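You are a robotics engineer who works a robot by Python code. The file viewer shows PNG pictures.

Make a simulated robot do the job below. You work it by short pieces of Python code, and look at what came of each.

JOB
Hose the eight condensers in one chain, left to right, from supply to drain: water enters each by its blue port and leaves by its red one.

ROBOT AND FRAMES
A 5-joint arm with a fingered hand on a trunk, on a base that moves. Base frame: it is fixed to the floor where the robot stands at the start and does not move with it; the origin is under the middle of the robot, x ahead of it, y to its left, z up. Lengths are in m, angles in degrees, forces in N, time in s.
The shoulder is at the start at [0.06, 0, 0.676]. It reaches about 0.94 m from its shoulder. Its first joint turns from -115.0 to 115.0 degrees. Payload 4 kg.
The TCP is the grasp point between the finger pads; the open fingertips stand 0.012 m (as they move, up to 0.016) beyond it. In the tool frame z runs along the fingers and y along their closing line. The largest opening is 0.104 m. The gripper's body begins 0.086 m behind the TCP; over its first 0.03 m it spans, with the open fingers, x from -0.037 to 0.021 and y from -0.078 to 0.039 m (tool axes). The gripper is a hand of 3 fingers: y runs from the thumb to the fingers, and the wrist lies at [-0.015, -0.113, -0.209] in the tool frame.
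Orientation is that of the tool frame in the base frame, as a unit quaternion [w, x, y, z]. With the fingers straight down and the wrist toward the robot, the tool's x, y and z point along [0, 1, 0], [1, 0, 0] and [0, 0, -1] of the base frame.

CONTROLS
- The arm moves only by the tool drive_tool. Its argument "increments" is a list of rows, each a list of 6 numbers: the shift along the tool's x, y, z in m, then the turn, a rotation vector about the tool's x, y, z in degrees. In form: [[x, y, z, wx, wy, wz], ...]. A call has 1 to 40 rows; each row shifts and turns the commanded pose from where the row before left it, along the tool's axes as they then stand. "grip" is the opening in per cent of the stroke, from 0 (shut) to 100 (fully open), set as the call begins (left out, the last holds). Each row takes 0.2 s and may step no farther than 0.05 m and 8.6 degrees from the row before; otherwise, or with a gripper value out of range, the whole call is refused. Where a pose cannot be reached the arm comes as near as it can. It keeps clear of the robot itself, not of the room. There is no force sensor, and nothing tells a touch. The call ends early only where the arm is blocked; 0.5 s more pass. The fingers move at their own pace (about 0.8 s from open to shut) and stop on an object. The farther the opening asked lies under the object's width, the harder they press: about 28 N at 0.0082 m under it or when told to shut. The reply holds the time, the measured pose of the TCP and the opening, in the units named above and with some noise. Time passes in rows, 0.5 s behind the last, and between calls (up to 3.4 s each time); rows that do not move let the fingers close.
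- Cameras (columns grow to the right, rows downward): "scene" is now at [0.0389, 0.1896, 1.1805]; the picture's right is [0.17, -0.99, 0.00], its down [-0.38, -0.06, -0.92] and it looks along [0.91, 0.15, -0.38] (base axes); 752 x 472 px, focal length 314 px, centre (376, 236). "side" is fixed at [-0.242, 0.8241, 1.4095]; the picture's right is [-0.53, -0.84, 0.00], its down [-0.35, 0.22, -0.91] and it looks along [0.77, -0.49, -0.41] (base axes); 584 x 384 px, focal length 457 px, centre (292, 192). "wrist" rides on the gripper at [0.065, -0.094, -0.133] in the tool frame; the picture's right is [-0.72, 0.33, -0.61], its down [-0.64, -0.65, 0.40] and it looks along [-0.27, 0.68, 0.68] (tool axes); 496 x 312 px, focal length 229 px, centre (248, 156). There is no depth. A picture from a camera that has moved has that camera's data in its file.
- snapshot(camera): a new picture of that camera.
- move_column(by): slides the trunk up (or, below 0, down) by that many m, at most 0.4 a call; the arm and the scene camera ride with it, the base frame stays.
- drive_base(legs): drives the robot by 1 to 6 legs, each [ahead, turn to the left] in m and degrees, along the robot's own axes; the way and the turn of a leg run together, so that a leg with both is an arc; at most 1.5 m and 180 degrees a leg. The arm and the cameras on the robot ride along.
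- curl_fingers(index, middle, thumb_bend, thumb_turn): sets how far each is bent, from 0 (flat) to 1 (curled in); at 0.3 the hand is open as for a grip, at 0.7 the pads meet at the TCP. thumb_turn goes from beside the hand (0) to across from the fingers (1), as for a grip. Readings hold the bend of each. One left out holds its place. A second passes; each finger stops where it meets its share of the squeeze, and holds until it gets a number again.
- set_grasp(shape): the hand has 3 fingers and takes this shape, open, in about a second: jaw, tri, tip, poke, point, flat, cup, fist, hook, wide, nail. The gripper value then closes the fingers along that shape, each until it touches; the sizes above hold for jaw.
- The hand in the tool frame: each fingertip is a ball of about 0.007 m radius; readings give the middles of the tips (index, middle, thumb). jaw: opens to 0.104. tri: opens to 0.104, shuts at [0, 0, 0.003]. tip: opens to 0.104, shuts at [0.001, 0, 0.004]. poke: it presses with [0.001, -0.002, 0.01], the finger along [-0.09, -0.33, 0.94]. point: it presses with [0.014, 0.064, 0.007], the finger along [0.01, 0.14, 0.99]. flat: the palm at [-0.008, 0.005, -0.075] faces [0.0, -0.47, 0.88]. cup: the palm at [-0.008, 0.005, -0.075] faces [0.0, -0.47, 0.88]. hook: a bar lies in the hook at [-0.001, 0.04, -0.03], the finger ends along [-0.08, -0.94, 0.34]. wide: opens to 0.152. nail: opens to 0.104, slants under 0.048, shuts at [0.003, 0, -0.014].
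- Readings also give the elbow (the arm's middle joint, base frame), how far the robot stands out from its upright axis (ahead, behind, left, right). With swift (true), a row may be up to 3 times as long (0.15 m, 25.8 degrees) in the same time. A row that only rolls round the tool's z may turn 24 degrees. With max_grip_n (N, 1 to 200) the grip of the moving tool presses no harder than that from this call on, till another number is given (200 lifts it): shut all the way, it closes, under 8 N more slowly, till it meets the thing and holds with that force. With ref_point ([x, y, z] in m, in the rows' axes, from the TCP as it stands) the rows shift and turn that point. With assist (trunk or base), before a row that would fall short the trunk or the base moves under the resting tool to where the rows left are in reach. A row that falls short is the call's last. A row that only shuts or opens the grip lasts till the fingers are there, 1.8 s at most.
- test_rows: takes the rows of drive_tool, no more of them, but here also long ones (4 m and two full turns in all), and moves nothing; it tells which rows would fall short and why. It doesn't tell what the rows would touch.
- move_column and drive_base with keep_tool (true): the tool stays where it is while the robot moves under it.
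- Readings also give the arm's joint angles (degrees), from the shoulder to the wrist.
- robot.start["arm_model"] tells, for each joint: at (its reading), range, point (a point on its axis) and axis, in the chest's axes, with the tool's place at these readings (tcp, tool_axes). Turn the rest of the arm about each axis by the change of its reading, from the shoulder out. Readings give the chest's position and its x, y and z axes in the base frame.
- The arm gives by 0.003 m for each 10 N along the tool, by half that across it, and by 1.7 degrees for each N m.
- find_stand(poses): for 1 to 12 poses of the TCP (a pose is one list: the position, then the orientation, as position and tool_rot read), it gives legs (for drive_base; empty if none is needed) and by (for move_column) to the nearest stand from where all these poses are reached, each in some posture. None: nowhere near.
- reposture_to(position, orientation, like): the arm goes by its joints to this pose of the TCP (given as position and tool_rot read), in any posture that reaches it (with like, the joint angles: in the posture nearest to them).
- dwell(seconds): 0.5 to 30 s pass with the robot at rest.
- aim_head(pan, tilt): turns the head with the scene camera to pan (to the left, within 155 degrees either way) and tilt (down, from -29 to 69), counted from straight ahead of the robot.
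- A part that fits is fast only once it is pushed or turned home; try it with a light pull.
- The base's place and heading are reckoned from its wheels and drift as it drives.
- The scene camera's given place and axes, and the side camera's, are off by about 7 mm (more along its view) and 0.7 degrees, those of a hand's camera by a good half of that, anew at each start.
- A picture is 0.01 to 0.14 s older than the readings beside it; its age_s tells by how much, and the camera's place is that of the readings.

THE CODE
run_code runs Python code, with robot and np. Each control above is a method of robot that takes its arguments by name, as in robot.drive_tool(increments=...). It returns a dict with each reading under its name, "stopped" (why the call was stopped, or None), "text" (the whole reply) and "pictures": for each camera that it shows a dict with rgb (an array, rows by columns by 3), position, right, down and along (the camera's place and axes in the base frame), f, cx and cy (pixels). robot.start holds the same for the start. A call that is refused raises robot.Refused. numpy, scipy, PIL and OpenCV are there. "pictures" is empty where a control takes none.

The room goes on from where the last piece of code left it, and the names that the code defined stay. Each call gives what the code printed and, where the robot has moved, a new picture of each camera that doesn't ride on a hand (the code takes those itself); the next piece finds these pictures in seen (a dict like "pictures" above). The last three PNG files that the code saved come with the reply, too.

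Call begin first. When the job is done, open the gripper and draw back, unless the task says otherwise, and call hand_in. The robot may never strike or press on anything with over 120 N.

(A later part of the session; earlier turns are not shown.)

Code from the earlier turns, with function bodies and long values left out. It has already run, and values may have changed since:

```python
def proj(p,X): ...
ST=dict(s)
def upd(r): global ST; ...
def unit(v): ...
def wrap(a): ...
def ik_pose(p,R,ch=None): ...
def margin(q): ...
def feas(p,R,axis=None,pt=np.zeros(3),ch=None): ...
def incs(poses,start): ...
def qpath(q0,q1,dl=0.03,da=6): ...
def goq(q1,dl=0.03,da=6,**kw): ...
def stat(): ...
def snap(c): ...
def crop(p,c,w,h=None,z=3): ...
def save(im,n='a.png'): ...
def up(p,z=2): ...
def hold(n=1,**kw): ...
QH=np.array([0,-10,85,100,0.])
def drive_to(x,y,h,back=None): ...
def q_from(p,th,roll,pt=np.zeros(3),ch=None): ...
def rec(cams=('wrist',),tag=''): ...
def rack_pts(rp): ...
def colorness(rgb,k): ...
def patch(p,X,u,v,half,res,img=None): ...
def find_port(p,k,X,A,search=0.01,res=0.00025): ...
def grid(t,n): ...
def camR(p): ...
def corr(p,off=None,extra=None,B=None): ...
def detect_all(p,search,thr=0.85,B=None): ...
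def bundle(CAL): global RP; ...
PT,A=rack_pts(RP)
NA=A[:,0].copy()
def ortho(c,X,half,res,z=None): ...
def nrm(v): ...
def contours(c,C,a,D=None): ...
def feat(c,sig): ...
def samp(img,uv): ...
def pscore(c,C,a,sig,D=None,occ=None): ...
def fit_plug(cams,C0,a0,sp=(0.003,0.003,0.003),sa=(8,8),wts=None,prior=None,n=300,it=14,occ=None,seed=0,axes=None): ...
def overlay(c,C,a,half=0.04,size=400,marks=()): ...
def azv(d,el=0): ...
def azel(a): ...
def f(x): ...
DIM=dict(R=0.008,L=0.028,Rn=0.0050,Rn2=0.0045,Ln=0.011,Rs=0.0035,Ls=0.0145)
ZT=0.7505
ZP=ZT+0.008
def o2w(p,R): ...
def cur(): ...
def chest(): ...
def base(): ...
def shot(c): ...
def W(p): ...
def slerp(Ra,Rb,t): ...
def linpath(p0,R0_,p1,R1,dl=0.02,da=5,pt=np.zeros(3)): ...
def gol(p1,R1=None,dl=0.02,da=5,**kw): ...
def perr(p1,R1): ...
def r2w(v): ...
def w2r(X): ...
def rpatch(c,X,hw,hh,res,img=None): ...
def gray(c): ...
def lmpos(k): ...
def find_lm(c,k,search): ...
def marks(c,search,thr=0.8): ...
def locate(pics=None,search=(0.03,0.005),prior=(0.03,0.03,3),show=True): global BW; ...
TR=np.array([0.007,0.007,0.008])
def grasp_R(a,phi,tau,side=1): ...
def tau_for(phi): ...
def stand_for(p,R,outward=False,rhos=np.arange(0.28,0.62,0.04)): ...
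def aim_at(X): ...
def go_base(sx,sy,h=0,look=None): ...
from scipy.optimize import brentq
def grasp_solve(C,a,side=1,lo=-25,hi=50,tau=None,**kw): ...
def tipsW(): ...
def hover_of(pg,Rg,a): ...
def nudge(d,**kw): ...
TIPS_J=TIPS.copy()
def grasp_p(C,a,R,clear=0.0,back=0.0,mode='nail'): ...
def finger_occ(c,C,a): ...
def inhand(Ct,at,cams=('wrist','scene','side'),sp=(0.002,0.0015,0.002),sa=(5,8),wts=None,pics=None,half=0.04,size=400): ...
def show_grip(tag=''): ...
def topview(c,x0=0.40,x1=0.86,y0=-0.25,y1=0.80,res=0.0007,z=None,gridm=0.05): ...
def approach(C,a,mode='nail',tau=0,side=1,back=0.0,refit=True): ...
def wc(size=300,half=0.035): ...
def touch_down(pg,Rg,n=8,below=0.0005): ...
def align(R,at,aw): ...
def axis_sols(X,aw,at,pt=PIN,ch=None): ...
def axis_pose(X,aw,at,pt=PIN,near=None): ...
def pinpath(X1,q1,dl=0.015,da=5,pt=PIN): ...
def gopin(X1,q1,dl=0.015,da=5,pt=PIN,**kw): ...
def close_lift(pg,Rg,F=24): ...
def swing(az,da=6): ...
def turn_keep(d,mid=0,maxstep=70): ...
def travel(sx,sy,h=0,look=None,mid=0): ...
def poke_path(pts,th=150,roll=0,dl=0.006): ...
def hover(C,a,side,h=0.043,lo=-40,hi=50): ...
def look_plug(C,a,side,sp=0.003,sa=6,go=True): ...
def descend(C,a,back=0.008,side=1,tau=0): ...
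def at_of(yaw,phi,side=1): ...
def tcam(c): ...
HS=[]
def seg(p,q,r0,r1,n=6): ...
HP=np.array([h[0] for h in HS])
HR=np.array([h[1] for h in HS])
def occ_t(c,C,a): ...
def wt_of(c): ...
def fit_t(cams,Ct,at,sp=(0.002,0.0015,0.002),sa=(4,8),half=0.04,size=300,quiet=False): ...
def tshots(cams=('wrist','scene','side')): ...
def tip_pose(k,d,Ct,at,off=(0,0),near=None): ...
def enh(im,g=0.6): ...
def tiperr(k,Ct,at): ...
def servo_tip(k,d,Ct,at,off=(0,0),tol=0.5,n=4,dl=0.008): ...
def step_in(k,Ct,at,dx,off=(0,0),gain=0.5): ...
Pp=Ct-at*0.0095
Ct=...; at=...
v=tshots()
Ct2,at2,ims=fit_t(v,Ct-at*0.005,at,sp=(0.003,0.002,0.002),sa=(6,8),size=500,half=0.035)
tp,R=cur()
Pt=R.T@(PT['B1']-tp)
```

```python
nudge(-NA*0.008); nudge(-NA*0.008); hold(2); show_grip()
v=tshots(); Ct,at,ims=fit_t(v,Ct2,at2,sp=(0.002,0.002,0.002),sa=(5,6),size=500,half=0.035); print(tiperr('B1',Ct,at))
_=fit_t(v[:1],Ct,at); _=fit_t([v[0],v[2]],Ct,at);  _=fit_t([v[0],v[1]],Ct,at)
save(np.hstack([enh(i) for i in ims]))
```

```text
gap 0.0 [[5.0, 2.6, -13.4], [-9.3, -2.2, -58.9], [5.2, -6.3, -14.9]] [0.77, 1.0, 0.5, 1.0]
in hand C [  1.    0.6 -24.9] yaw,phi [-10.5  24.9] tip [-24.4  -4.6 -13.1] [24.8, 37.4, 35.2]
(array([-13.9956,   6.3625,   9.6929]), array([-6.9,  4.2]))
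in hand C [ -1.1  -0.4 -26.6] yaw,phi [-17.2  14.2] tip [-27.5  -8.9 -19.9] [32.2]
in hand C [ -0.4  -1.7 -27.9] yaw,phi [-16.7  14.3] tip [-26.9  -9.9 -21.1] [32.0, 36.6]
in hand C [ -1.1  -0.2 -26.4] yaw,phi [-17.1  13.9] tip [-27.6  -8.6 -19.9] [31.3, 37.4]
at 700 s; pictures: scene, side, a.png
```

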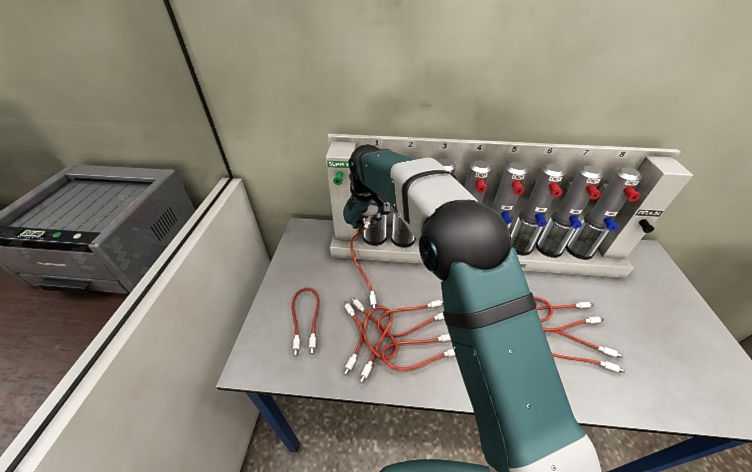

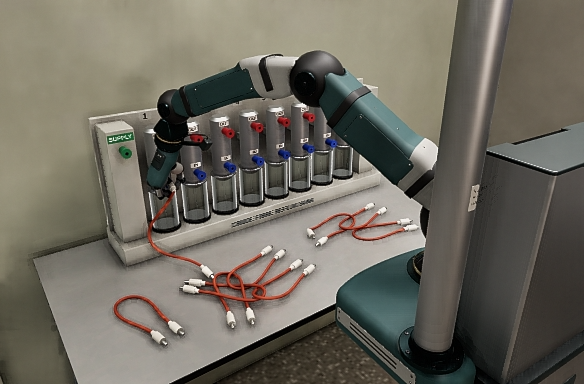

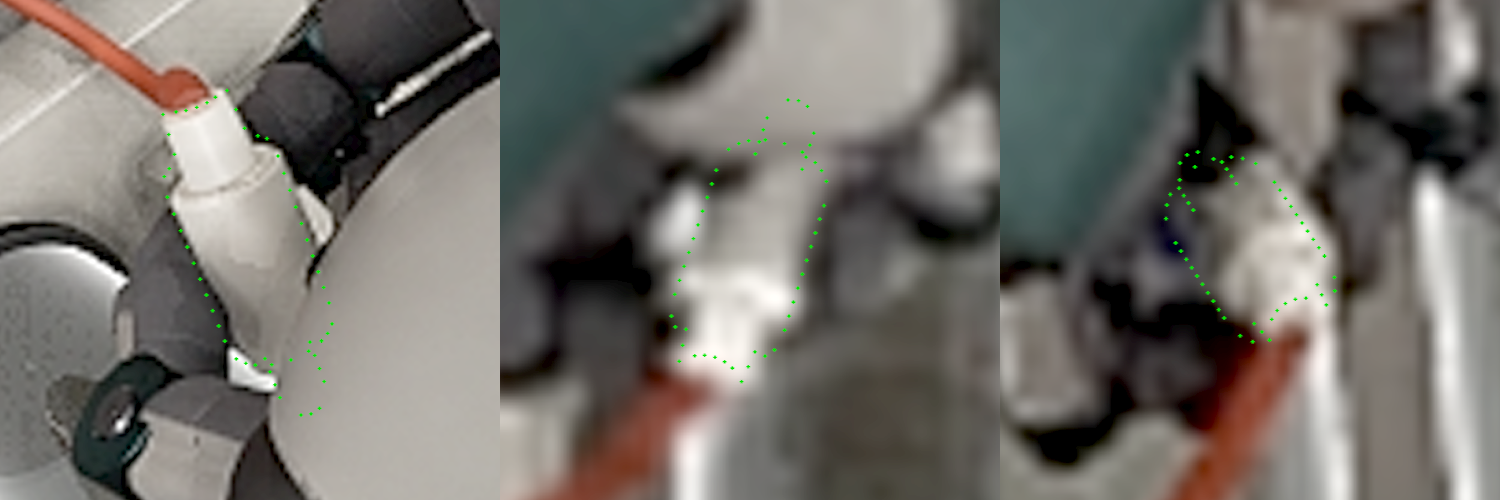

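```python
tp,R=cur(); gol(tp-NA*0.04,R,dl=0.01)
gopin([0.745,0.52,0.86],np.array([0,0,100,50,-40]),dl=0.01,da=4)
gopin([0.745,0.52,0.768],np.array([0,0,100,45,-10]),dl=0.008,da=4); show_grip()
hold(2,grip=35); hold(3); tp,R=cur(); gol(tp+[0,0,0.05],R,dl=0.01); gol(tp+[-0.03,0,0.12],R)
q,x=q_from(np.array([0.60,0.42,0.89]),165,60); goq(q); hold(1)
cw=W(shot('wrist')); save(topview(cw,0.45,0.87,0.25,0.8,0.0006))
```

```text
 gap 0.0 [[3.8, 2.0, -14.5], [-9.3, -2.2, -58.9], [3.2, -6.3, -15.2]] [0.77, 1.0, 0.51, 1.0]
at 721 s; pictures: scene, side, a.png
```

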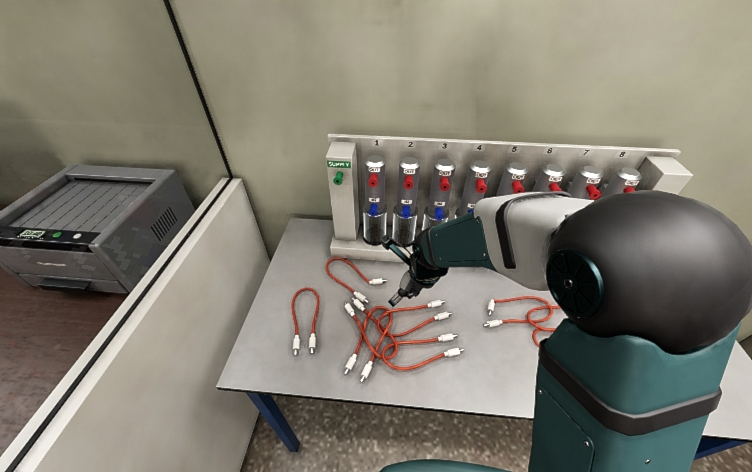

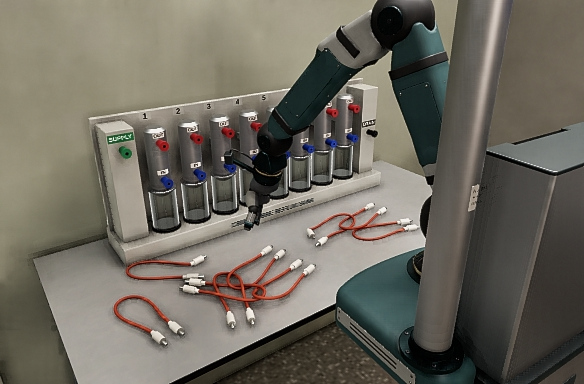

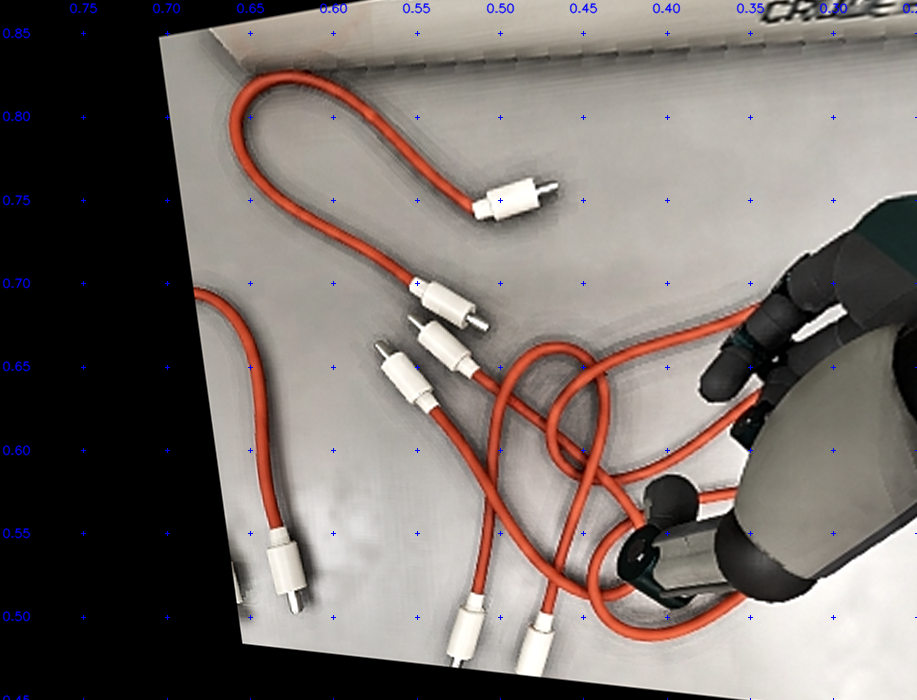

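```python
C,a,sc_=fit_plug([cw],np.array([0.752,0.493,ZP]),azv(-72),sp=(0.003,0.003,0.0001),sa=(8,0.5)); print(C,azel(a),sc_)
upd(robot.set_grasp(shape='jaw')); hold(1,grip=25)
def upright(C,a,side,mode,phi=0,tau=0,back=0.0):
    """pose with the given lean; the hand's yaw is whatever the base allows"""
    az0=azel(a)[0]
    def mk(d):
        a_=azv(az0+d); R=grasp_R(a_,phi,tau,side); return grasp_p(C,a_,R,mode=mode,back=back),R
    d=brentq(lambda d: ik_pose(*mk(d))[1],-50,50); p,R=mk(d); return d,p,R,ik_pose(p,R)[0]
d,pg,Rg,qg=upright(C,a,-1,'jaw'); print(d,pg,qg)
goq(ik_pose(pg+[0,0,0.08],Rg)[0]); gol(pg+[0,0,0.025],Rg)
def lower(pg,Rg,extra=0.0):
    gol(pg+[0,0,0.008],Rg,dl=0.008)
    e=perr(pg,Rg)[0]/1000; nudge([-e[0],-e[1],-e[2]+0.0025])
    for i in range(3):
        e=perr(pg,Rg)[0]/1000
        if e[2]<0.0006-extra: break
        nudge([-e[0]*0.6,-e[1]*0.6,-min(0.0015,e[2]+extra)])
    print('down',perr(pg,Rg)[0],'tips',(tipsW()[:,2]-ZT)*1000)
lower(pg,Rg,0.0008)
def wcj(size=300,half=0.035):
    tp,R=cur(); return overlay(W(shot('wrist')),tp,None,half,size)
ims=[wcj()]
hold(1,grip=0,max_grip_n=24); hold(3); show_grip('shut'); print(perr(pg,Rg)[0],(tipsW()[:,2]-ZT)*1000); ims.append(wcj())
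gol(pg+[0,0,0.03],Rg,dl=0.008); show_grip('up'); ims.append(wcj())
for i in range(2):
    upd(robot.dwell(seconds=5)); show_grip('5s'); ims.append(wcj())
save(np.hstack(ims))
```

```text
[0.7509 0.4924 0.7585] [-71.1  -0.2] [72.2]
6.030197383395929 [0.7503 0.4936 0.7621] [-24.9434  47.4766  99.1264  -3.606    0.0086]
down [ 0.1915 -0.6993  0.2   ] tips [7.9406 8.0224 8.9646]
shut gap 0.0093 [[0.5, 11.0, 4.5], [-10.8, 9.3, 2.1], [-0.9, -13.1, 3.1]] [0.67, 0.69, 0.65, 1.0]
[ 0.1019 -0.1973  0.3   ] [7.4192 9.8044 8.7768]
up gap 0.008 [[5.1, 11.4, 3.7], [-11.2, 11.3, 4.3], [-0.9, -13.2, 3.1]] [0.67, 0.67, 0.65, 1.0]
5s gap 0.0057 [[6.4, 7.0, 4.3], [-11.8, 13.8, 4.3], [-4.0, -11.6, 2.8]] [0.7, 0.65, 0.66, 1.0]
5s gap 0.0057 [[6.4, 7.0, 4.3], [-11.8, 13.8, 4.3], [-4.0, -11.6, 2.8]] [0.7, 0.65, 0.66, 1.0]
at 744 s; pictures: scene, side, a.png
```

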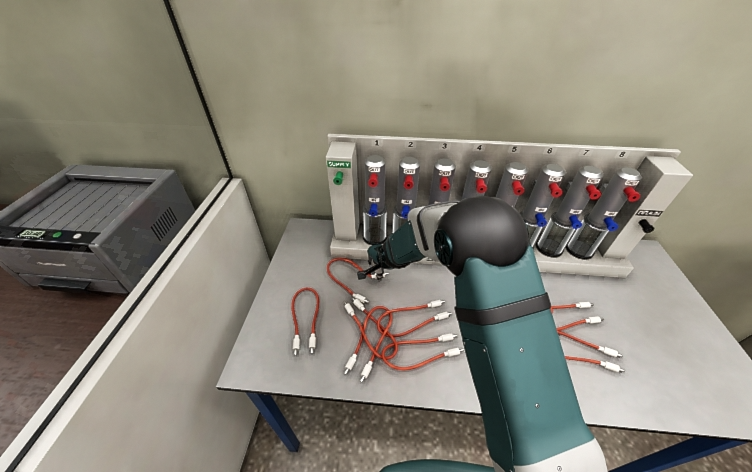

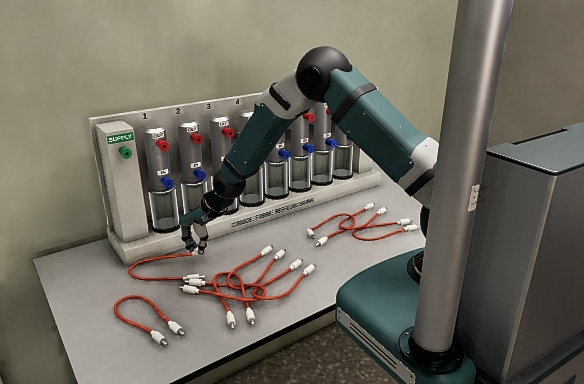

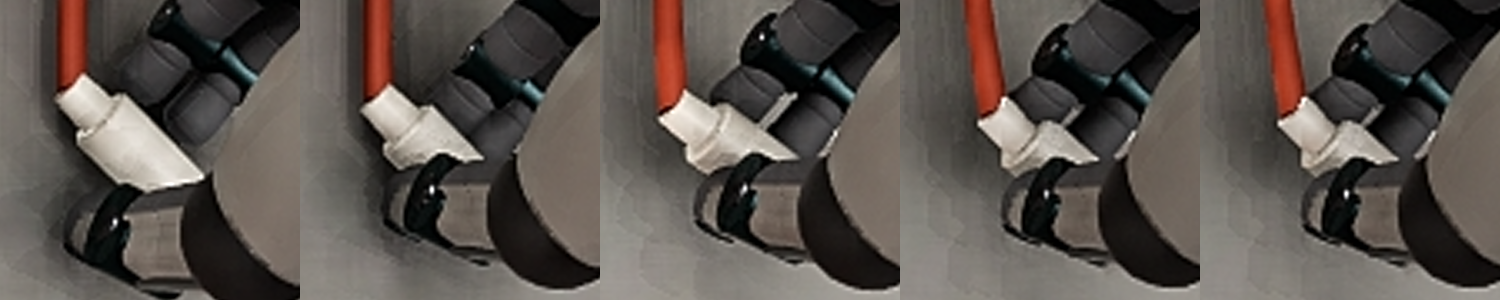

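```python
PJ=np.array([-0.002,-0.002,0.004])
ims=[]
for X,th,ro in [((0.74,0.50,0.92),150,0),((0.72,0.48,1.12),160,0),((0.62,0.22,1.12),180,90),((0.60,0.16,1.10),200,150)]:
    gopin(X,np.array([0,0,100,th-100,ro]),pt=PJ,da=6); hold(2); show_grip(); ims.append(wcj())
    if ST['finger_gap']<0.002: break
aim_at([0.6,0.16,0.95]); save(np.hstack(ims))
```

```text
gap 0.0057 [[6.4, 7.0, 4.3], [-11.8, 13.8, 4.3], [-4.0, -11.6, 2.8]] [0.7, 0.65, 0.66, 1.0]
 gap 0.0057 [[6.4, 7.0, 4.3], [-11.8, 12.3, 5.4], [-2.6, -11.7, 2.2]] [0.7, 0.65, 0.66, 1.0]
 gap 0.0057 [[6.4, 7.0, 4.3], [-11.8, 12.3, 5.4], [-2.6, -11.7, 2.2]] [0.7, 0.65, 0.66, 1.0]
 gap 0.0056 [[6.4, 7.0, 4.3], [-11.8, 12.3, 5.4], [-2.6, -11.7, 2.2]] [0.7, 0.65, 0.66, 1.0]
at 761 s; pictures: scene, side, a.png
```

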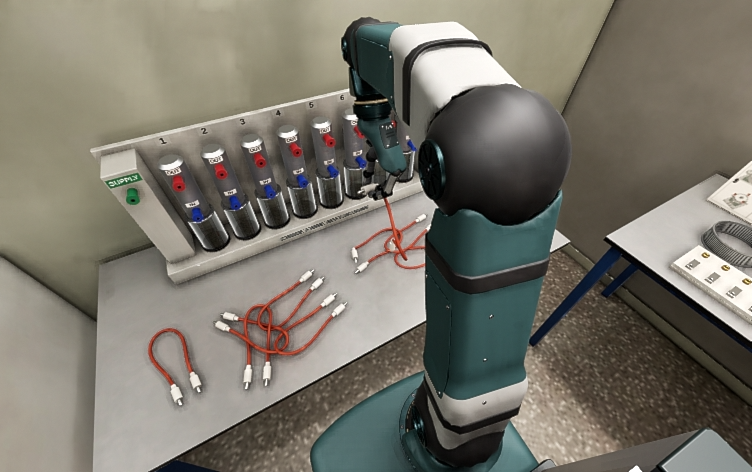

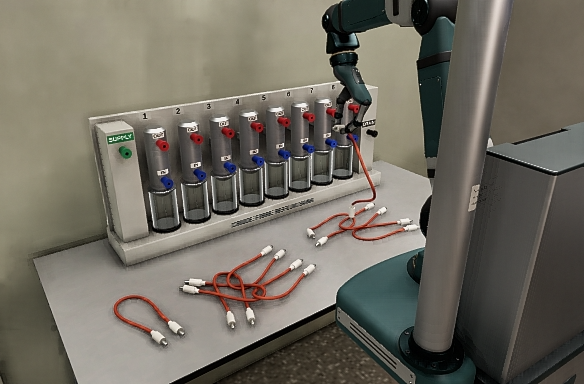

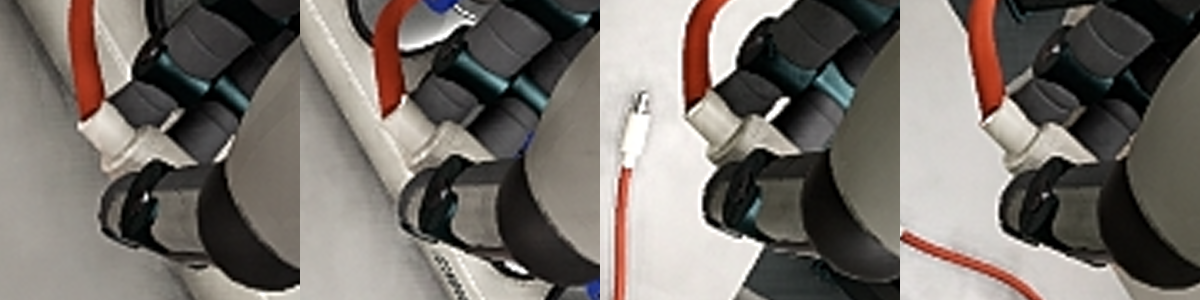

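```python
Cd=np.array([0.535,0.17,ZP]); d,pg,Rg,qg=upright(Cd,azv(85),-1,'jaw'); print(d,qg)
gopin([0.56,0.16,1.06],qg,pt=PJ); hold(4); gopin([0.55,0.16,0.92],qg,pt=PJ,dl=0.01); im1=shot('side')['rgb']
gol(pg+[0,0,0.03],Rg,dl=0.01); gol(pg+[0,0,0.003],Rg,dl=0.006)
hold(2,grip=27); hold(3); gol(pg+[0,0,0.04],Rg,dl=0.01); gol(pg+[0,0,0.12],Rg)
q,x=q_from(np.array([0.50,0.08,0.88]),175,70); goq(q); hold(1)
cw=W(shot('wrist')); save(topview(cw,0.40,0.75,-0.05,0.35,0.0006))
```

```text
-1.2145431991173936 [  6.2165  42.6209 110.1009  64.2735 179.9896]
Traceback (most recent call last):
  File "code72", line 3, in <module>
    gopin([0.56,0.16,1.06],qg,pt=PJ); hold(4); gopin([0.55,0.16,0.92],qg,pt=PJ,dl=0.01); im1=shot('side')['rgb']
    ~~~~~^^^^^^^^^^^^^^^^^^^^^^^^^^^
  File "code44", line 28, in gopin
    if m<0.5: raise RuntimeError('path margin %.1f'%m)
              ^^^^^^^^^^^^^^^^^^^^^^^^^^^^^^^^^^^^^^^^
RuntimeError: path margin -8.0
at 761 s; pictures: none, as the robot has not moved
```

```python
d,pg,Rg,qg=upright(Cd,azv(95),-1,'jaw',phi=8); print(d,qg)
gopin([0.56,0.16,1.06],qg,pt=PJ); hold(4); gopin([0.55,0.16,0.92],qg,pt=PJ,dl=0.01); im1=shot('side')['rgb']
gol(pg+[0,0,0.03],Rg,dl=0.01); gol(pg+[0,0,0.003],Rg,dl=0.006)
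hold(2,grip=27); hold(3); gol(pg+[0,0,0.04],Rg,dl=0.01); gol(pg+[0,0,0.12],Rg)
q,x=q_from(np.array([0.50,0.08,0.88]),175,70); goq(q); hold(1)
cw=W(shot('wrist')); save(topview(cw,0.40,0.75,-0.05,0.35,0.0006))
```

```text
-2.245177178967474 [  7.7109  42.63   109.8547  65.2446 166.8451]
at 782 s; pictures: scene, side, a.png
```

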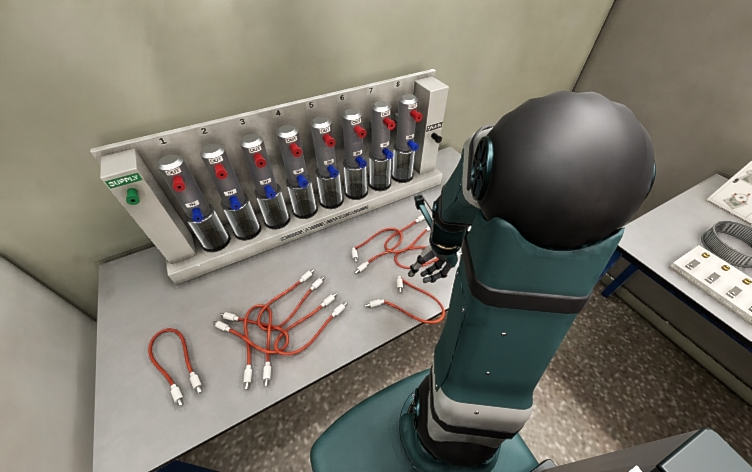

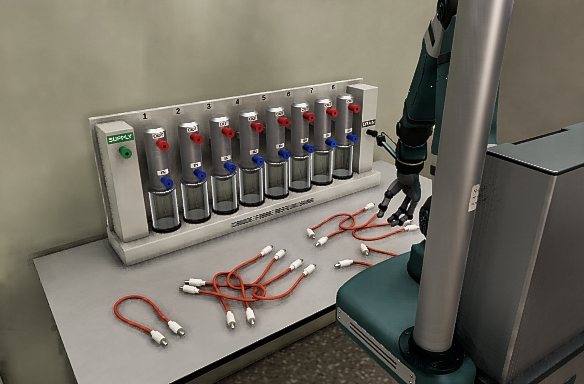

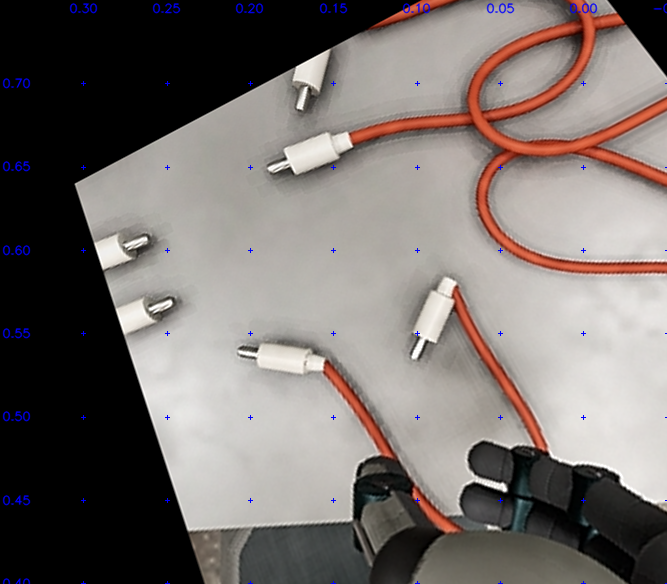

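```python
C,a,sc_=fit_plug([cw],np.array([0.535,0.18,ZP]),azv(82),sp=(0.003,0.003,0.0001),sa=(8,0.5)); print(C,azel(a),sc_)
def jaw_pose(C,a,side=1,phi=5,cx=0.008,outward=False):
    """cx: body centre ahead of the TCP along the plug"""
    az0=azel(a)[0]
    def mk(d):
        R=grasp_R(azv(az0+d),phi,0.25*phi*side if side>0 else 0,side); T=TIPS_J@R.T
        p=C-a*cx-R@[0,-0.0005,0.004]; p[2]=ZT-np.min(T[:,2]-TR); return p,R
    d=brentq(lambda d: ik_pose(*mk(d))[1],-60,60); p,R=mk(d); return d,p,R,ik_pose(p,R)[0]
def jhover(pg,Rg,a,side): return pg+[0,0,0.035]-unit([Rg[0,1],Rg[1,1],0])*0.025+a*(-0.008 if side>0 else 0.045)
def jlook(C,a,side=1,phi=5,cx=0.008,sp=0.003,sa=6,go=True,h=0.07):
    d,pg,Rg,qg=jaw_pose(C,a,side,phi,cx); ph,Rh=feas(jhover(pg,Rg,a,side),Rg)
    if go: goq(ik_pose(ph+[0,0,h],Rh)[0],da=8,grip=25)
    gol(ph,Rh); hold(1); cw=W(shot('wrist'))
    C1,a1,sc_=fit_plug([cw],C,a,sp=(sp,sp,0.0001),sa=(sa,0.5)); print('refit',C1,azel(a1),sc_)
    return np.array([C1[0],C1[1],ZP]),azv(azel(a1)[0]),overlay(cw,C1,a1,0.05,300,marks=tipsW()),sc_[0]
def jgrab(C,a,side=1,phi=5,cx=0.008,F=24):
    d,pg,Rg,qg=jaw_pose(C,a,side,phi,cx); print('yaw off %.1f'%d,qg,round(margin(qg),1))
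    gol(pg+[0,0,0.025],Rg); lower(pg,Rg,0.0003); ims=[wcj()]
    hold(1,grip=0,max_grip_n=F); hold(3); show_grip('shut'); ims.append(wcj())
    if ST['finger_gap']>0.003:
        gol(pg+[0,0,0.03],Rg,dl=0.008); hold(5); show_grip('up'); ims.append(wcj())
    return pg,Rg,ims
C,a,im1,sc_=jlook(C,a)
pg,Rg,ims=jgrab(C,a); save(np.hstack([im1]+ims))
```

```text
[0.5352 0.1795 0.7585] [82.1 -0.2] [47.9]
refit [0.5349 0.1786 0.7584] [80.3 -0.2] [59.2]
yaw off -8.6 [ 11.8535  29.2314 153.7353 -41.4965   8.0498] -6.7
Traceback (most recent call last):
  File "code74", line 19, in jgrab
    gol(pg+[0,0,0.025],Rg); lower(pg,Rg,0.0003); ims=[wcj()]
                            ~~~~~^^^^^^^^^^^^^^
  File "code70", line 14, in lower
    e=perr(pg,Rg)[0]/1000; nudge([-e[0],-e[1],-e[2]+0.0025])
                           ~~~~~^^^^^^^^^^^^^^^^^^^^^^^^^^^^
  File "code26", line 3, in nudge
    p,R=cur(); return send([(p+np.array(d),R)],**kw)
                      ~~~~^^^^^^^^^^^^^^^^^^^^^^^^^^
  File "code6", line 40, in send
    r=upd(robot.drive_tool(increments=rows[i:i+40],**kw))
          ~~~~~~~~~~~~~~~~^^^^^^^^^^^^^^^^^^^^^^^^^^^^^^
Refused: row 1 steps farther than a row can; nothing moved
at 785 s; pictures: scene, side
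```

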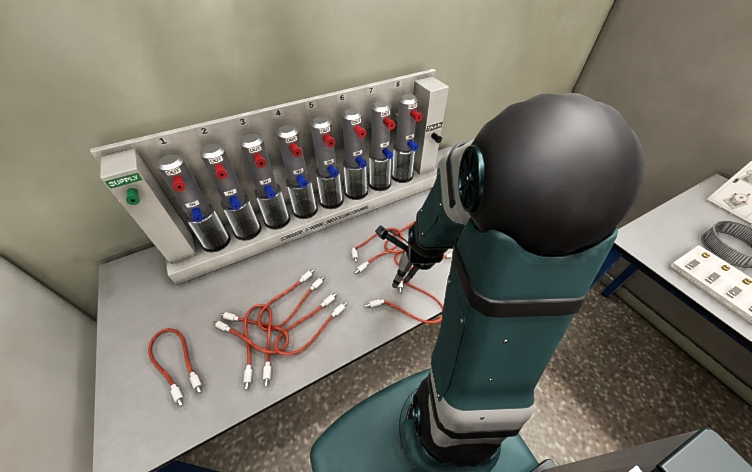

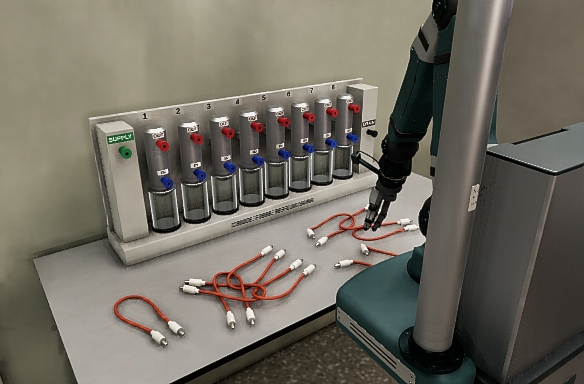

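```python
def send(poses,start=None,tol=0.008,**kw):
    for p,R in poses:
        q,e,x=ik_pose(p,R)
        if margin(q)<0 or x>-0.0005: raise RuntimeError('out of reach %s %.3f'%(q,x))
    rows=incs(poses,start or cur())
    for i in range(0,len(rows),40):
        r=upd(robot.drive_tool(increments=rows[i:i+40],**kw))
        if r['stopped']: raise RuntimeError('stopped: '+r['text'][-300:])
    err=np.linalg.norm(cur()[0]-poses[-1][0])
    if err>tol: raise RuntimeError('missed by %.4f: %s'%(err,r['text'][-200:]))
    return r
def trunk(z):
    d=z-chest()[0][2]
    if abs(d)>0.005: upd(robot.move_column(by=float(d)))
stat(); trunk(1.17); print(jaw_pose(C,a))
C,a,im1,sc_=jlook(C,a,h=0.05)
pg,Rg,ims=jgrab(C,a); save(np.hstack([im1]+ims))
```

```text
t 785.4 p [0.5146 0.1228 0.861 ] q [ 23.4   4.1 146.6  10.4  42.1] gap 0.0249 chest [0.1344, 0.2169, 1.045] base [0.1354, 0.214, 1.1]
(-8.73399182088174, array([0.5339, 0.1703, 0.7622]), array([[ 0.3132,  0.9485,  0.0482],
       [ 0.9457, -0.3161,  0.0758],
       [ 0.0871,  0.0218, -0.996 ]]), array([ 12.001 ,  59.3532, 141.9009, -59.7714,   8.0552]))
Traceback (most recent call last):
  File "code75", line 17, in <module>
    C,a,im1,sc_=jlook(C,a,h=0.05)
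                ~~~~~^^^^^^^^^^^^
  File "code74", line 13, in jlook
    if go: goq(ik_pose(ph+[0,0,h],Rh)[0],da=8,grip=25)
           ~~~^^^^^^^^^^^^^^^^^^^^^^^^^^^^^^^^^^^^^^^^
  File "code6", line 51, in goq
    return send(P[1:],**kw)
  File "code75", line 5, in send
    if margin(q)<0 or x>-0.0005: raise RuntimeError('out of reach %s %.3f'%(q,x))
                                 ^^^^^^^^^^^^^^^^^^^^^^^^^^^^^^^^^^^^^^^^^^^^^^^^
RuntimeError: out of reach [ 21.9079   9.3728 147.8264   0.9303  37.1298] -0.433
at 787 s; pictures: scene, side
```

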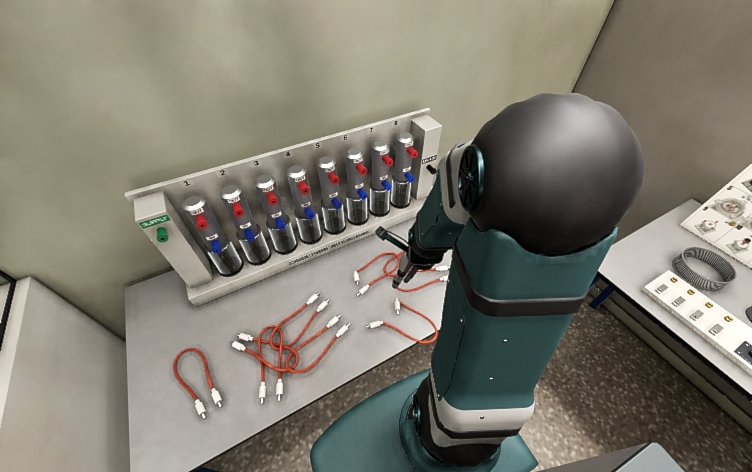

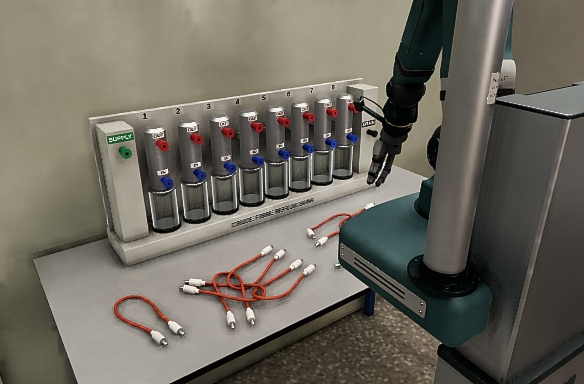

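```python
goq(QH,da=8); trunk(1.03)
def jstand(C,a,side=1,phi=5,cx=0.008,rho=0.33,yaw=0):
    R=grasp_R(azv(azel(a)[0]+yaw*side),phi,0.25*phi,side); p=C-a*cx; az,st=stand_for(p,R,rhos=[rho]); return az,st[0][1]
az,st=jstand(C,a); print(az,st); go_base(*st,20)
C,a,im1,sc_=jlook(C,a)
pg,Rg,ims=jgrab(C,a); save(np.hstack([im1]+ims))
```

```text
-3.2845274142265106 [0.082 0.177]
locate n [8] shift mm/deg [ 0.71  2.64 -0.55] med px 0.06
locate n [9] shift mm/deg [-0.04  0.29 -0.01] med px 0.07
shoulder [0.0832 0.1763 1.0295] [ 0.0268  0.1557 20.0632]
refit [0.5338 0.1809 0.7585] [81.   0.1] [53.8]
yaw off -0.4 [ 23.0409  30.8084 135.1602 -24.505    8.0427] 11.8
down [-0.2557 -0.5138  0.5592] tips [8.74   7.1143 8.673 ]
shut gap 0.0046 [[8.7, 6.5, 3.4], [-10.4, 9.8, 3.3], [-1.0, -14.5, 3.3]] [0.7, 0.68, 0.66, 1.0]
up gap 0.0038 [[8.0, 6.3, 3.8], [-11.7, 9.8, 3.5], [-1.9, -13.0, 2.8]] [0.69, 0.68, 0.66, 1.0]
at 813 s; pictures: scene, side, a.png
```

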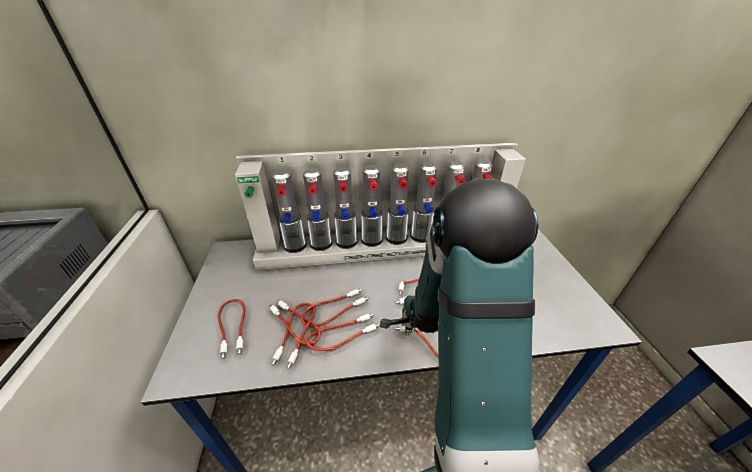

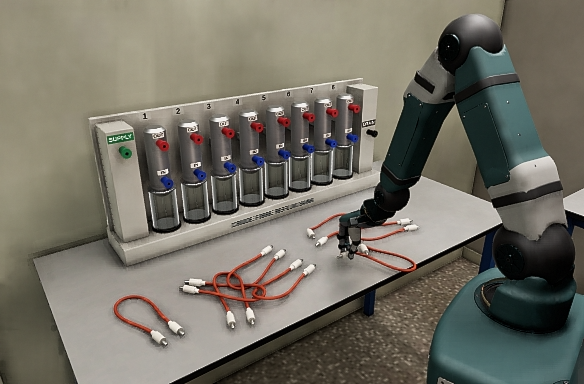

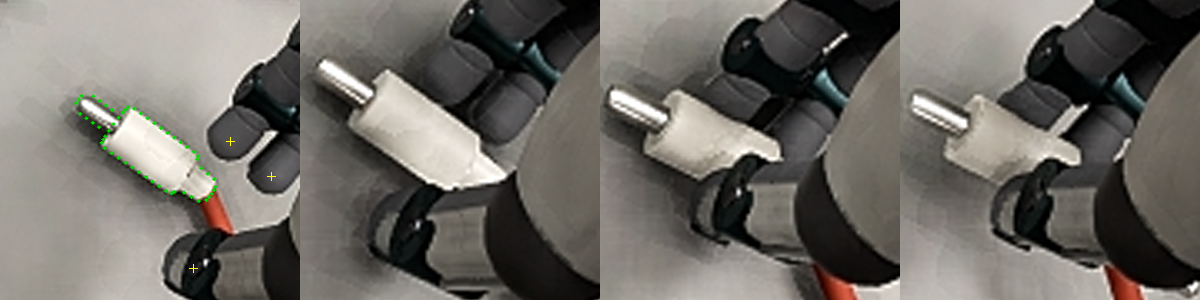

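```python
HSN,HPN,HRN=HS,HP,HR; HS=[]
seg([.007,.009,.004],[.007,.019,-.012],.007,.008); seg([.007,.019,-.012],[.007,.032,-.032],.008,.009); seg([.007,.032,-.032],[.008,.028,-.078],.009,.011)
seg([-.011,.010,.004],[-.011,.021,-.013],.007,.008); seg([-.011,.021,-.013],[-.012,.034,-.033],.008,.009); seg([-.012,.034,-.033],[-.013,.028,-.078],.009,.011)
seg([-.001,-.013,.003],[0,-.019,-.018],.0088,.0105); seg([0,-.019,-.018],[.002,-.029,-.05],.0105,.012); seg([.002,-.029,-.05],[.0,-.035,-.10],.014,.021)
seg([-.005,.018,-.085],[-.012,-.06,-.14],.022,.03); seg([-.015,-.065,-.145],[-.015,-.113,-.209],.037,.05); seg([.07,-.103,-.14],[.07,-.106,-.15],.018,.018,2); seg([.06,-.10,-.14],[.01,-.07,-.145],.006,.006)
HP=np.array([h[0] for h in HS]); HR=np.array([h[1] for h in HS])
def TQ(th,ro): return np.array([0,0,100,th-100,ro])
gopin([0.58,0.19,0.90],TQ(150,10),pt=PJ); show_grip()
gopin([0.55,0.24,1.13],TQ(170,20),pt=PJ); hold(2); show_grip(); aim_at([0.6,0.25,1.05])
v=tshots(); Ct,at,ims=fit_t(v,np.array([0.008,-0.004,0.004]),at_of(-12,5),sp=(0.003,0.002,0.002),sa=(6,8),size=400); V=[v]
save(np.hstack([enh(i,0.8) for i in ims]))
```

```text
gap 0.0039 [[8.0, 6.3, 3.8], [-10.3, 9.8, 3.7], [-2.1, -13.0, 3.2]] [0.69, 0.68, 0.66, 1.0]
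 gap 0.0035 [[8.0, 6.3, 3.8], [-10.3, 9.8, 3.7], [-3.6, -13.2, 2.9]] [0.7, 0.67, 0.66, 1.0]
in hand C [ 3.2 -3.4  3.7] yaw,phi [-13.6   0.4] tip [ 30.9 -10.    3.9] [22.7, 40.0, 55.7]
at 821 s; pictures: scene, side, a.png
```

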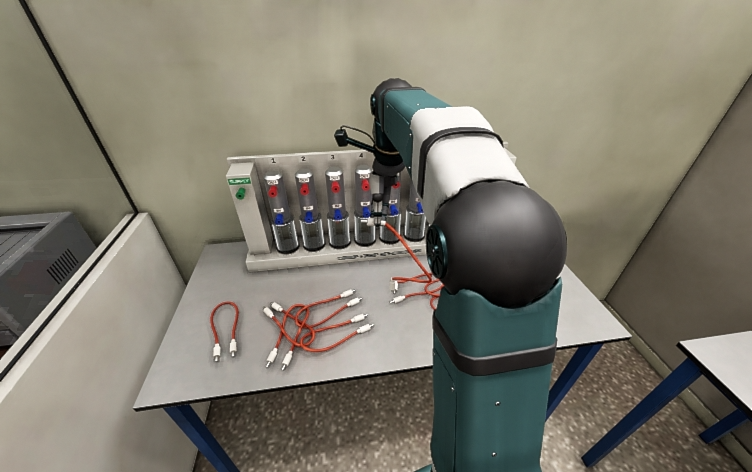

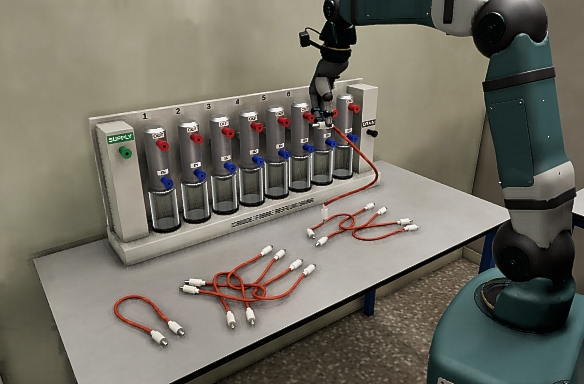

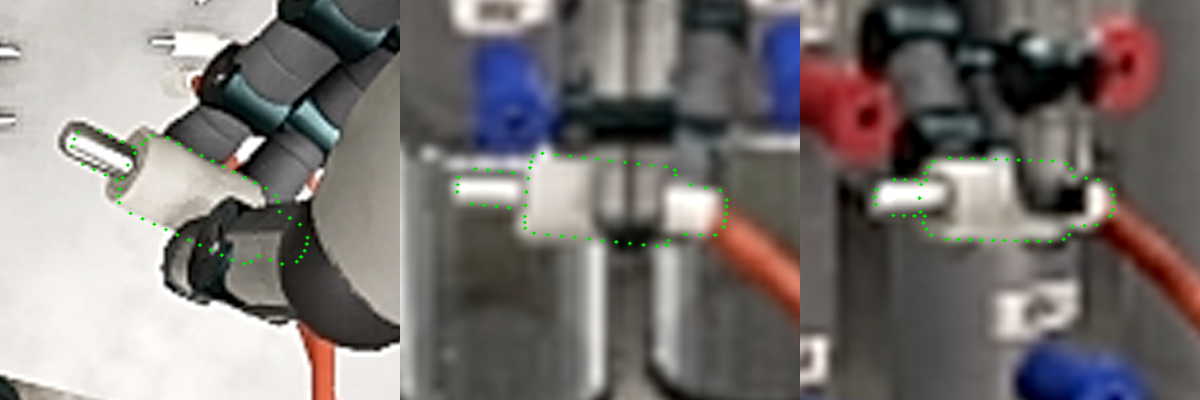

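```python
gopin([0.60,0.20,1.0],TQ(155,10),pt=PJ); gopin([0.58,0.19,0.80],TQ(143,5),pt=PJ,dl=0.012); ims=[wcj()]; show_grip()
for ix in (0.68,0.66,0.64,0.62):
    r=upd(robot.curl_fingers(index=ix,middle=0.8)); show_grip(ix); ims.append(wcj())
    if ST['fingertips'][1][1]<0.001: break
print(r['text'][-300:])
save(np.hstack(ims))
```

```text
gap 0.0032 [[8.2, 5.8, 3.6], [-10.3, 9.8, 3.7], [-3.6, -13.2, 2.9]] [0.7, 0.67, 0.66, 1.0]
0.68 gap 0.0079 [[6.3, 16.6, 5.6], [-10.5, 11.2, 3.7], [3.1, -5.1, 1.2]] [0.61, 0.67, 0.68, 1.0]
0.66 gap 0.008 [[5.8, 17.8, 6.2], [-12.9, 17.0, 5.9], [-1.7, -1.6, -0.6]] [0.59, 0.61, 0.75, 1.0]
0.64 gap 0.0092 [[6.6, 21.3, 5.3], [-11.3, 16.3, 4.7], [-0.5, -2.2, 0.3]] [0.59, 0.62, 0.75, 1.0]
0.62 gap 0.0077 [[6.8, 16.9, 4.0], [-10.8, 14.8, 5.5], [0.3, -4.5, -0.9]] [0.62, 0.64, 0.75, 1.0]
, 0.1763, 1.3124]
trunk travel left (down, up): [-0.543, 0.447]
robot x, y, heading: [0.0226, 0.1476, 21.6]
stands out: [0.581, 0.286, 0.326, 0.326]
chest position: [0.0234, 0.1468, 1.0295]
chest axes: [[0.9284, 0.3715, -0.0001], [-0.3715, 0.9284, 0.0], [0.0, 0.0, 1.0]]
head pan, tilt: [-25.0, 37.0]
at 832 s; pictures: scene, side, a.png
```

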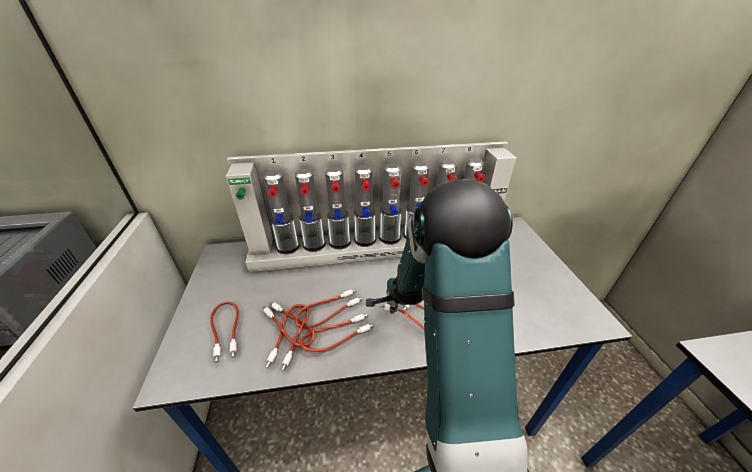

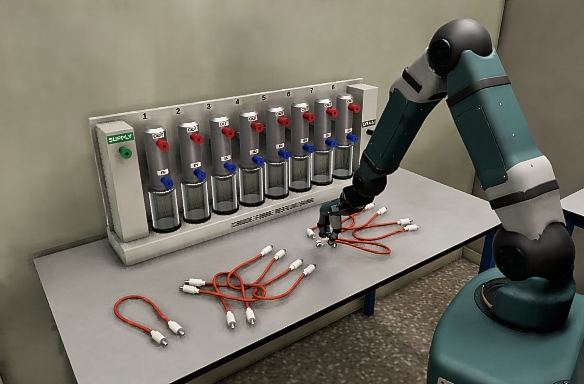

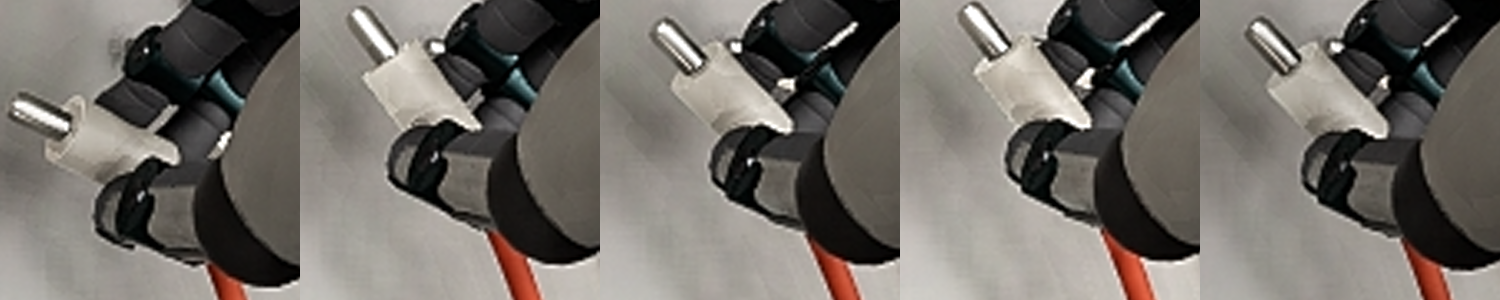

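```python
ims=[]
for i in range(5):
    upd(robot.dwell(seconds=0.8)); show_grip(i); ims.append(wcj())
save(np.hstack(ims))
```

```text
0 gap 0.0077 [[6.8, 16.9, 4.0], [-10.8, 14.8, 5.5], [-0.8, -5.5, 1.3]] [0.63, 0.64, 0.67, 1.0]
1 gap 0.0077 [[6.6, 16.3, 3.4], [-10.8, 14.8, 5.5], [-0.8, -5.5, 1.3]] [0.63, 0.64, 0.67, 1.0]
2 gap 0.0077 [[6.6, 16.3, 3.4], [-10.8, 14.8, 5.5], [-0.8, -5.5, 1.3]] [0.63, 0.64, 0.67, 1.0]
3 gap 0.0078 [[6.6, 16.3, 3.4], [-10.8, 14.8, 5.5], [-0.8, -5.5, 1.3]] [0.63, 0.64, 0.67, 1.0]
4 gap 0.0078 [[6.6, 16.3, 3.4], [-10.8, 14.8, 5.5], [-0.8, -5.5, 1.3]] [0.63, 0.64, 0.67, 1.0]
at 836 s; pictures: scene, side, a.png
```

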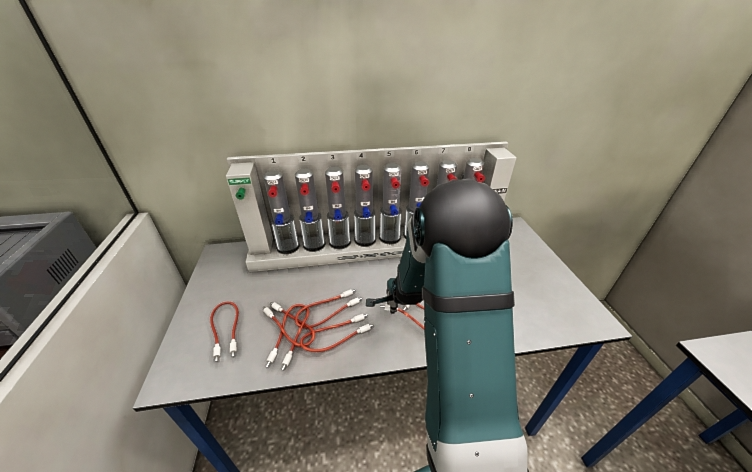

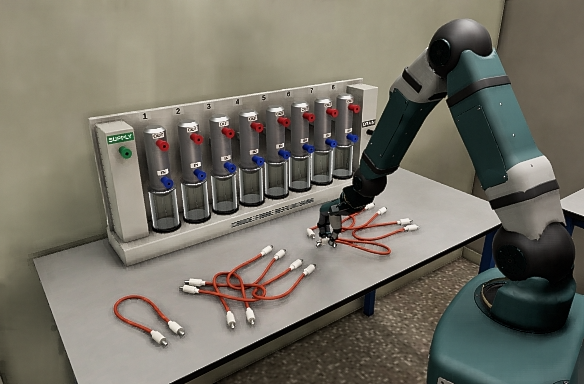

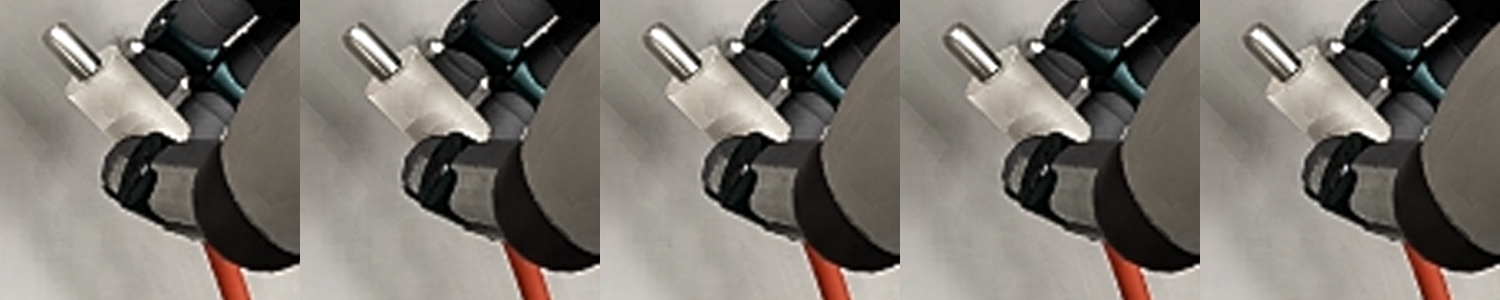

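```python
DIM.update(Rs=0.004,Ls=0.015,Rt=0.0028,Lc=0.0015); TIPL=DIM['L']/2+DIM['Ls']
def contours(c,C,a,D=None):
    D=D or DIM; o=c['position']; d=o-C; h=(d*a).sum(-1,keepdims=True); e1=d-h*a; dist=np.linalg.norm(e1,axis=-1,keepdims=True); e1=e1/dist; e2=np.cross(a,e1)
    P=[];N=[];T=[];K=[]
    def side(s0,s1,r0,r1,n,k):
        for sg in (1,-1):
            for t in np.linspace(0,1,n):
                r=r0+(r1-r0)*t; ca=r/dist; n_=ca*e1+sg*np.sqrt(1-ca**2)*e2
                P.append(C+a*(s0+(s1-s0)*t)+r*n_);N.append(n_);T.append(a);K.append(k)
    def rim(s0,r,sgn,angs,k,inner=False):
        vis=np.sign(sgn*(h-s0))*(-1 if inner else 1)
        if inner: vis=-np.ones_like(h)
        for an in np.radians(angs):
            n_=-vis*np.cos(an)*e1+np.sin(an)*e2
            P.append(C+a*s0+r*n_);N.append(sgn*a);T.append(np.cross(a,n_));K.append(k)
    L=D['L']/2
    side(-L+.0015,L-.0015,D['R'],D['R'],10,0)
    rim(L,D['R'],1,[-70,-55,-42,42,55,70],0); rim(L,D['R'],1,[-60,-40,-20,0,20,40,60],3,True)
    rim(-L,D['R'],-1,[-70,-55,55,70],0); rim(-L,D['R'],-1,[-40,-20,0,20,40],4,True)
    side(-L-.004,-L-D['Ln']+.001,D['Rn'],D['Rn2'],3,0)
    rim(-L-D['Ln'],0.0042,-1,[-40,-20,0,20,40],2,True)
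    side(L+.003,L+D['Ls']-D['Lc']-.0005,D['Rs'],D['Rs'],6,1)
    rim(L+D['Ls'],D['Rt'],1,[-50,-25,0,25,50],1)
    rim(L,D['Rs'],1,[-40,0,40],5,True)
    return np.stack(P,1),np.stack(N,1),np.stack(T,1),np.array(K)
def pscore(c,C,a,sig,D=None,occ=None):
    P,N,T,K=contours(c,C,a,D); uv=proj(c,P); t=nrm(proj(c,P+T*1e-4)-uv); n=np.stack([t[...,1],-t[...,0]],-1)
    n*=np.sign((n*(proj(c,P+N*1e-4)-uv)).sum(-1,keepdims=True))
    w=feat(c,sig); st=max(0.6,sig); g=samp(w,uv-n*st)-samp(w,uv+n*st); gt=np.abs(samp(w,uv-t*st)-samp(w,uv+t*st))
    mmpx=np.linalg.norm(C[0]-c['position'])/c['f']*1000; facev=((c['position']-C[0])@a[0]-0.014)/np.linalg.norm(c['position']-C[0])
    if mmpx<1.25:
        ga=np.maximum(np.abs(g)-0.7*gt,0)
        s_=np.log1p(ga/10)*0.6; s_=np.where((g<0)&(K==0),s_*0.6,s_); s_=np.where((g<0)&(K==2),0,s_)
        s_=s_*np.select([K==3,K==4,K==5],[0.9,0.5,1.0 if facev>0.15 else 0.0],1.0)
    else:
        s_=np.maximum(np.sign(g)*np.log1p(np.abs(g)/25),-0.2)
        ax=proj(c,P-N*0.0035); ridge=samp(w,ax)-0.5*(samp(w,uv+n*0.3)+samp(w,2*ax-uv-n*0.3))
        s_=np.where(K==1,0.5*np.log1p(np.maximum(ridge,0)/25),s_)
        s_=s_*np.select([K==3,K==4,K==5],[0,0,0],1.0)
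    if occ is not None: s_=s_*occ
    return s_.sum(1)
C_,a_,ims=fit_t(V[0],np.array([0.005,-0.003,0.003]),at_of(-14,0),size=450,half=0.03)
for sub in ([0],[0,1],[0,2],[1,2]): _=fit_t([V[0][i] for i in sub],np.array([0.005,-0.003,0.003]),at_of(-14,0))
v=tshots(); Ct,at,ims2=fit_t(v,np.array([0.005,0.006,0.003]),at_of(8,-5),sp=(0.003,0.002,0.002),sa=(6,8),size=450,half=0.03)
_=fit_t(v[:1],Ct,at)
save(grid([enh(i,0.8) for i in ims+ims2],3))
```

```text
in hand C [ 5.4 -3.6  4.2] yaw,phi [-13.2   0.8] tip [ 33.7 -10.3   4.6] [39.5, 49.0, 53.1]
in hand C [ 4.  -0.4  9.1] yaw,phi [-11.5   3.4] tip [32.4 -6.2 10.8] [48.3]
in hand C [ 5.4 -3.3  4.4] yaw,phi [-12.7   2.3] tip [33.6 -9.7  5.6] [40.4, 48.6]
in hand C [ 5.5 -3.6  4.2] yaw,phi [-13.4   0.1] tip [ 33.7 -10.4   4.3] [39.9, 53.2]
in hand C [ 4.4 -4.2  4. ] yaw,phi [-16.1   0.3] tip [ 32.3 -12.2   4.1] [48.9, 58.2]
in hand C [6.6 9.4 5.6] yaw,phi [ 2.7 -6. ] tip [35.4 10.8  2.6] [45.7, 32.6, 11.3]
in hand C [ 6.1 10.5  7.2] yaw,phi [ 3.2 -5.9] tip [34.9 12.1  4.2] [46.6]
at 836 s; pictures: a.png
```

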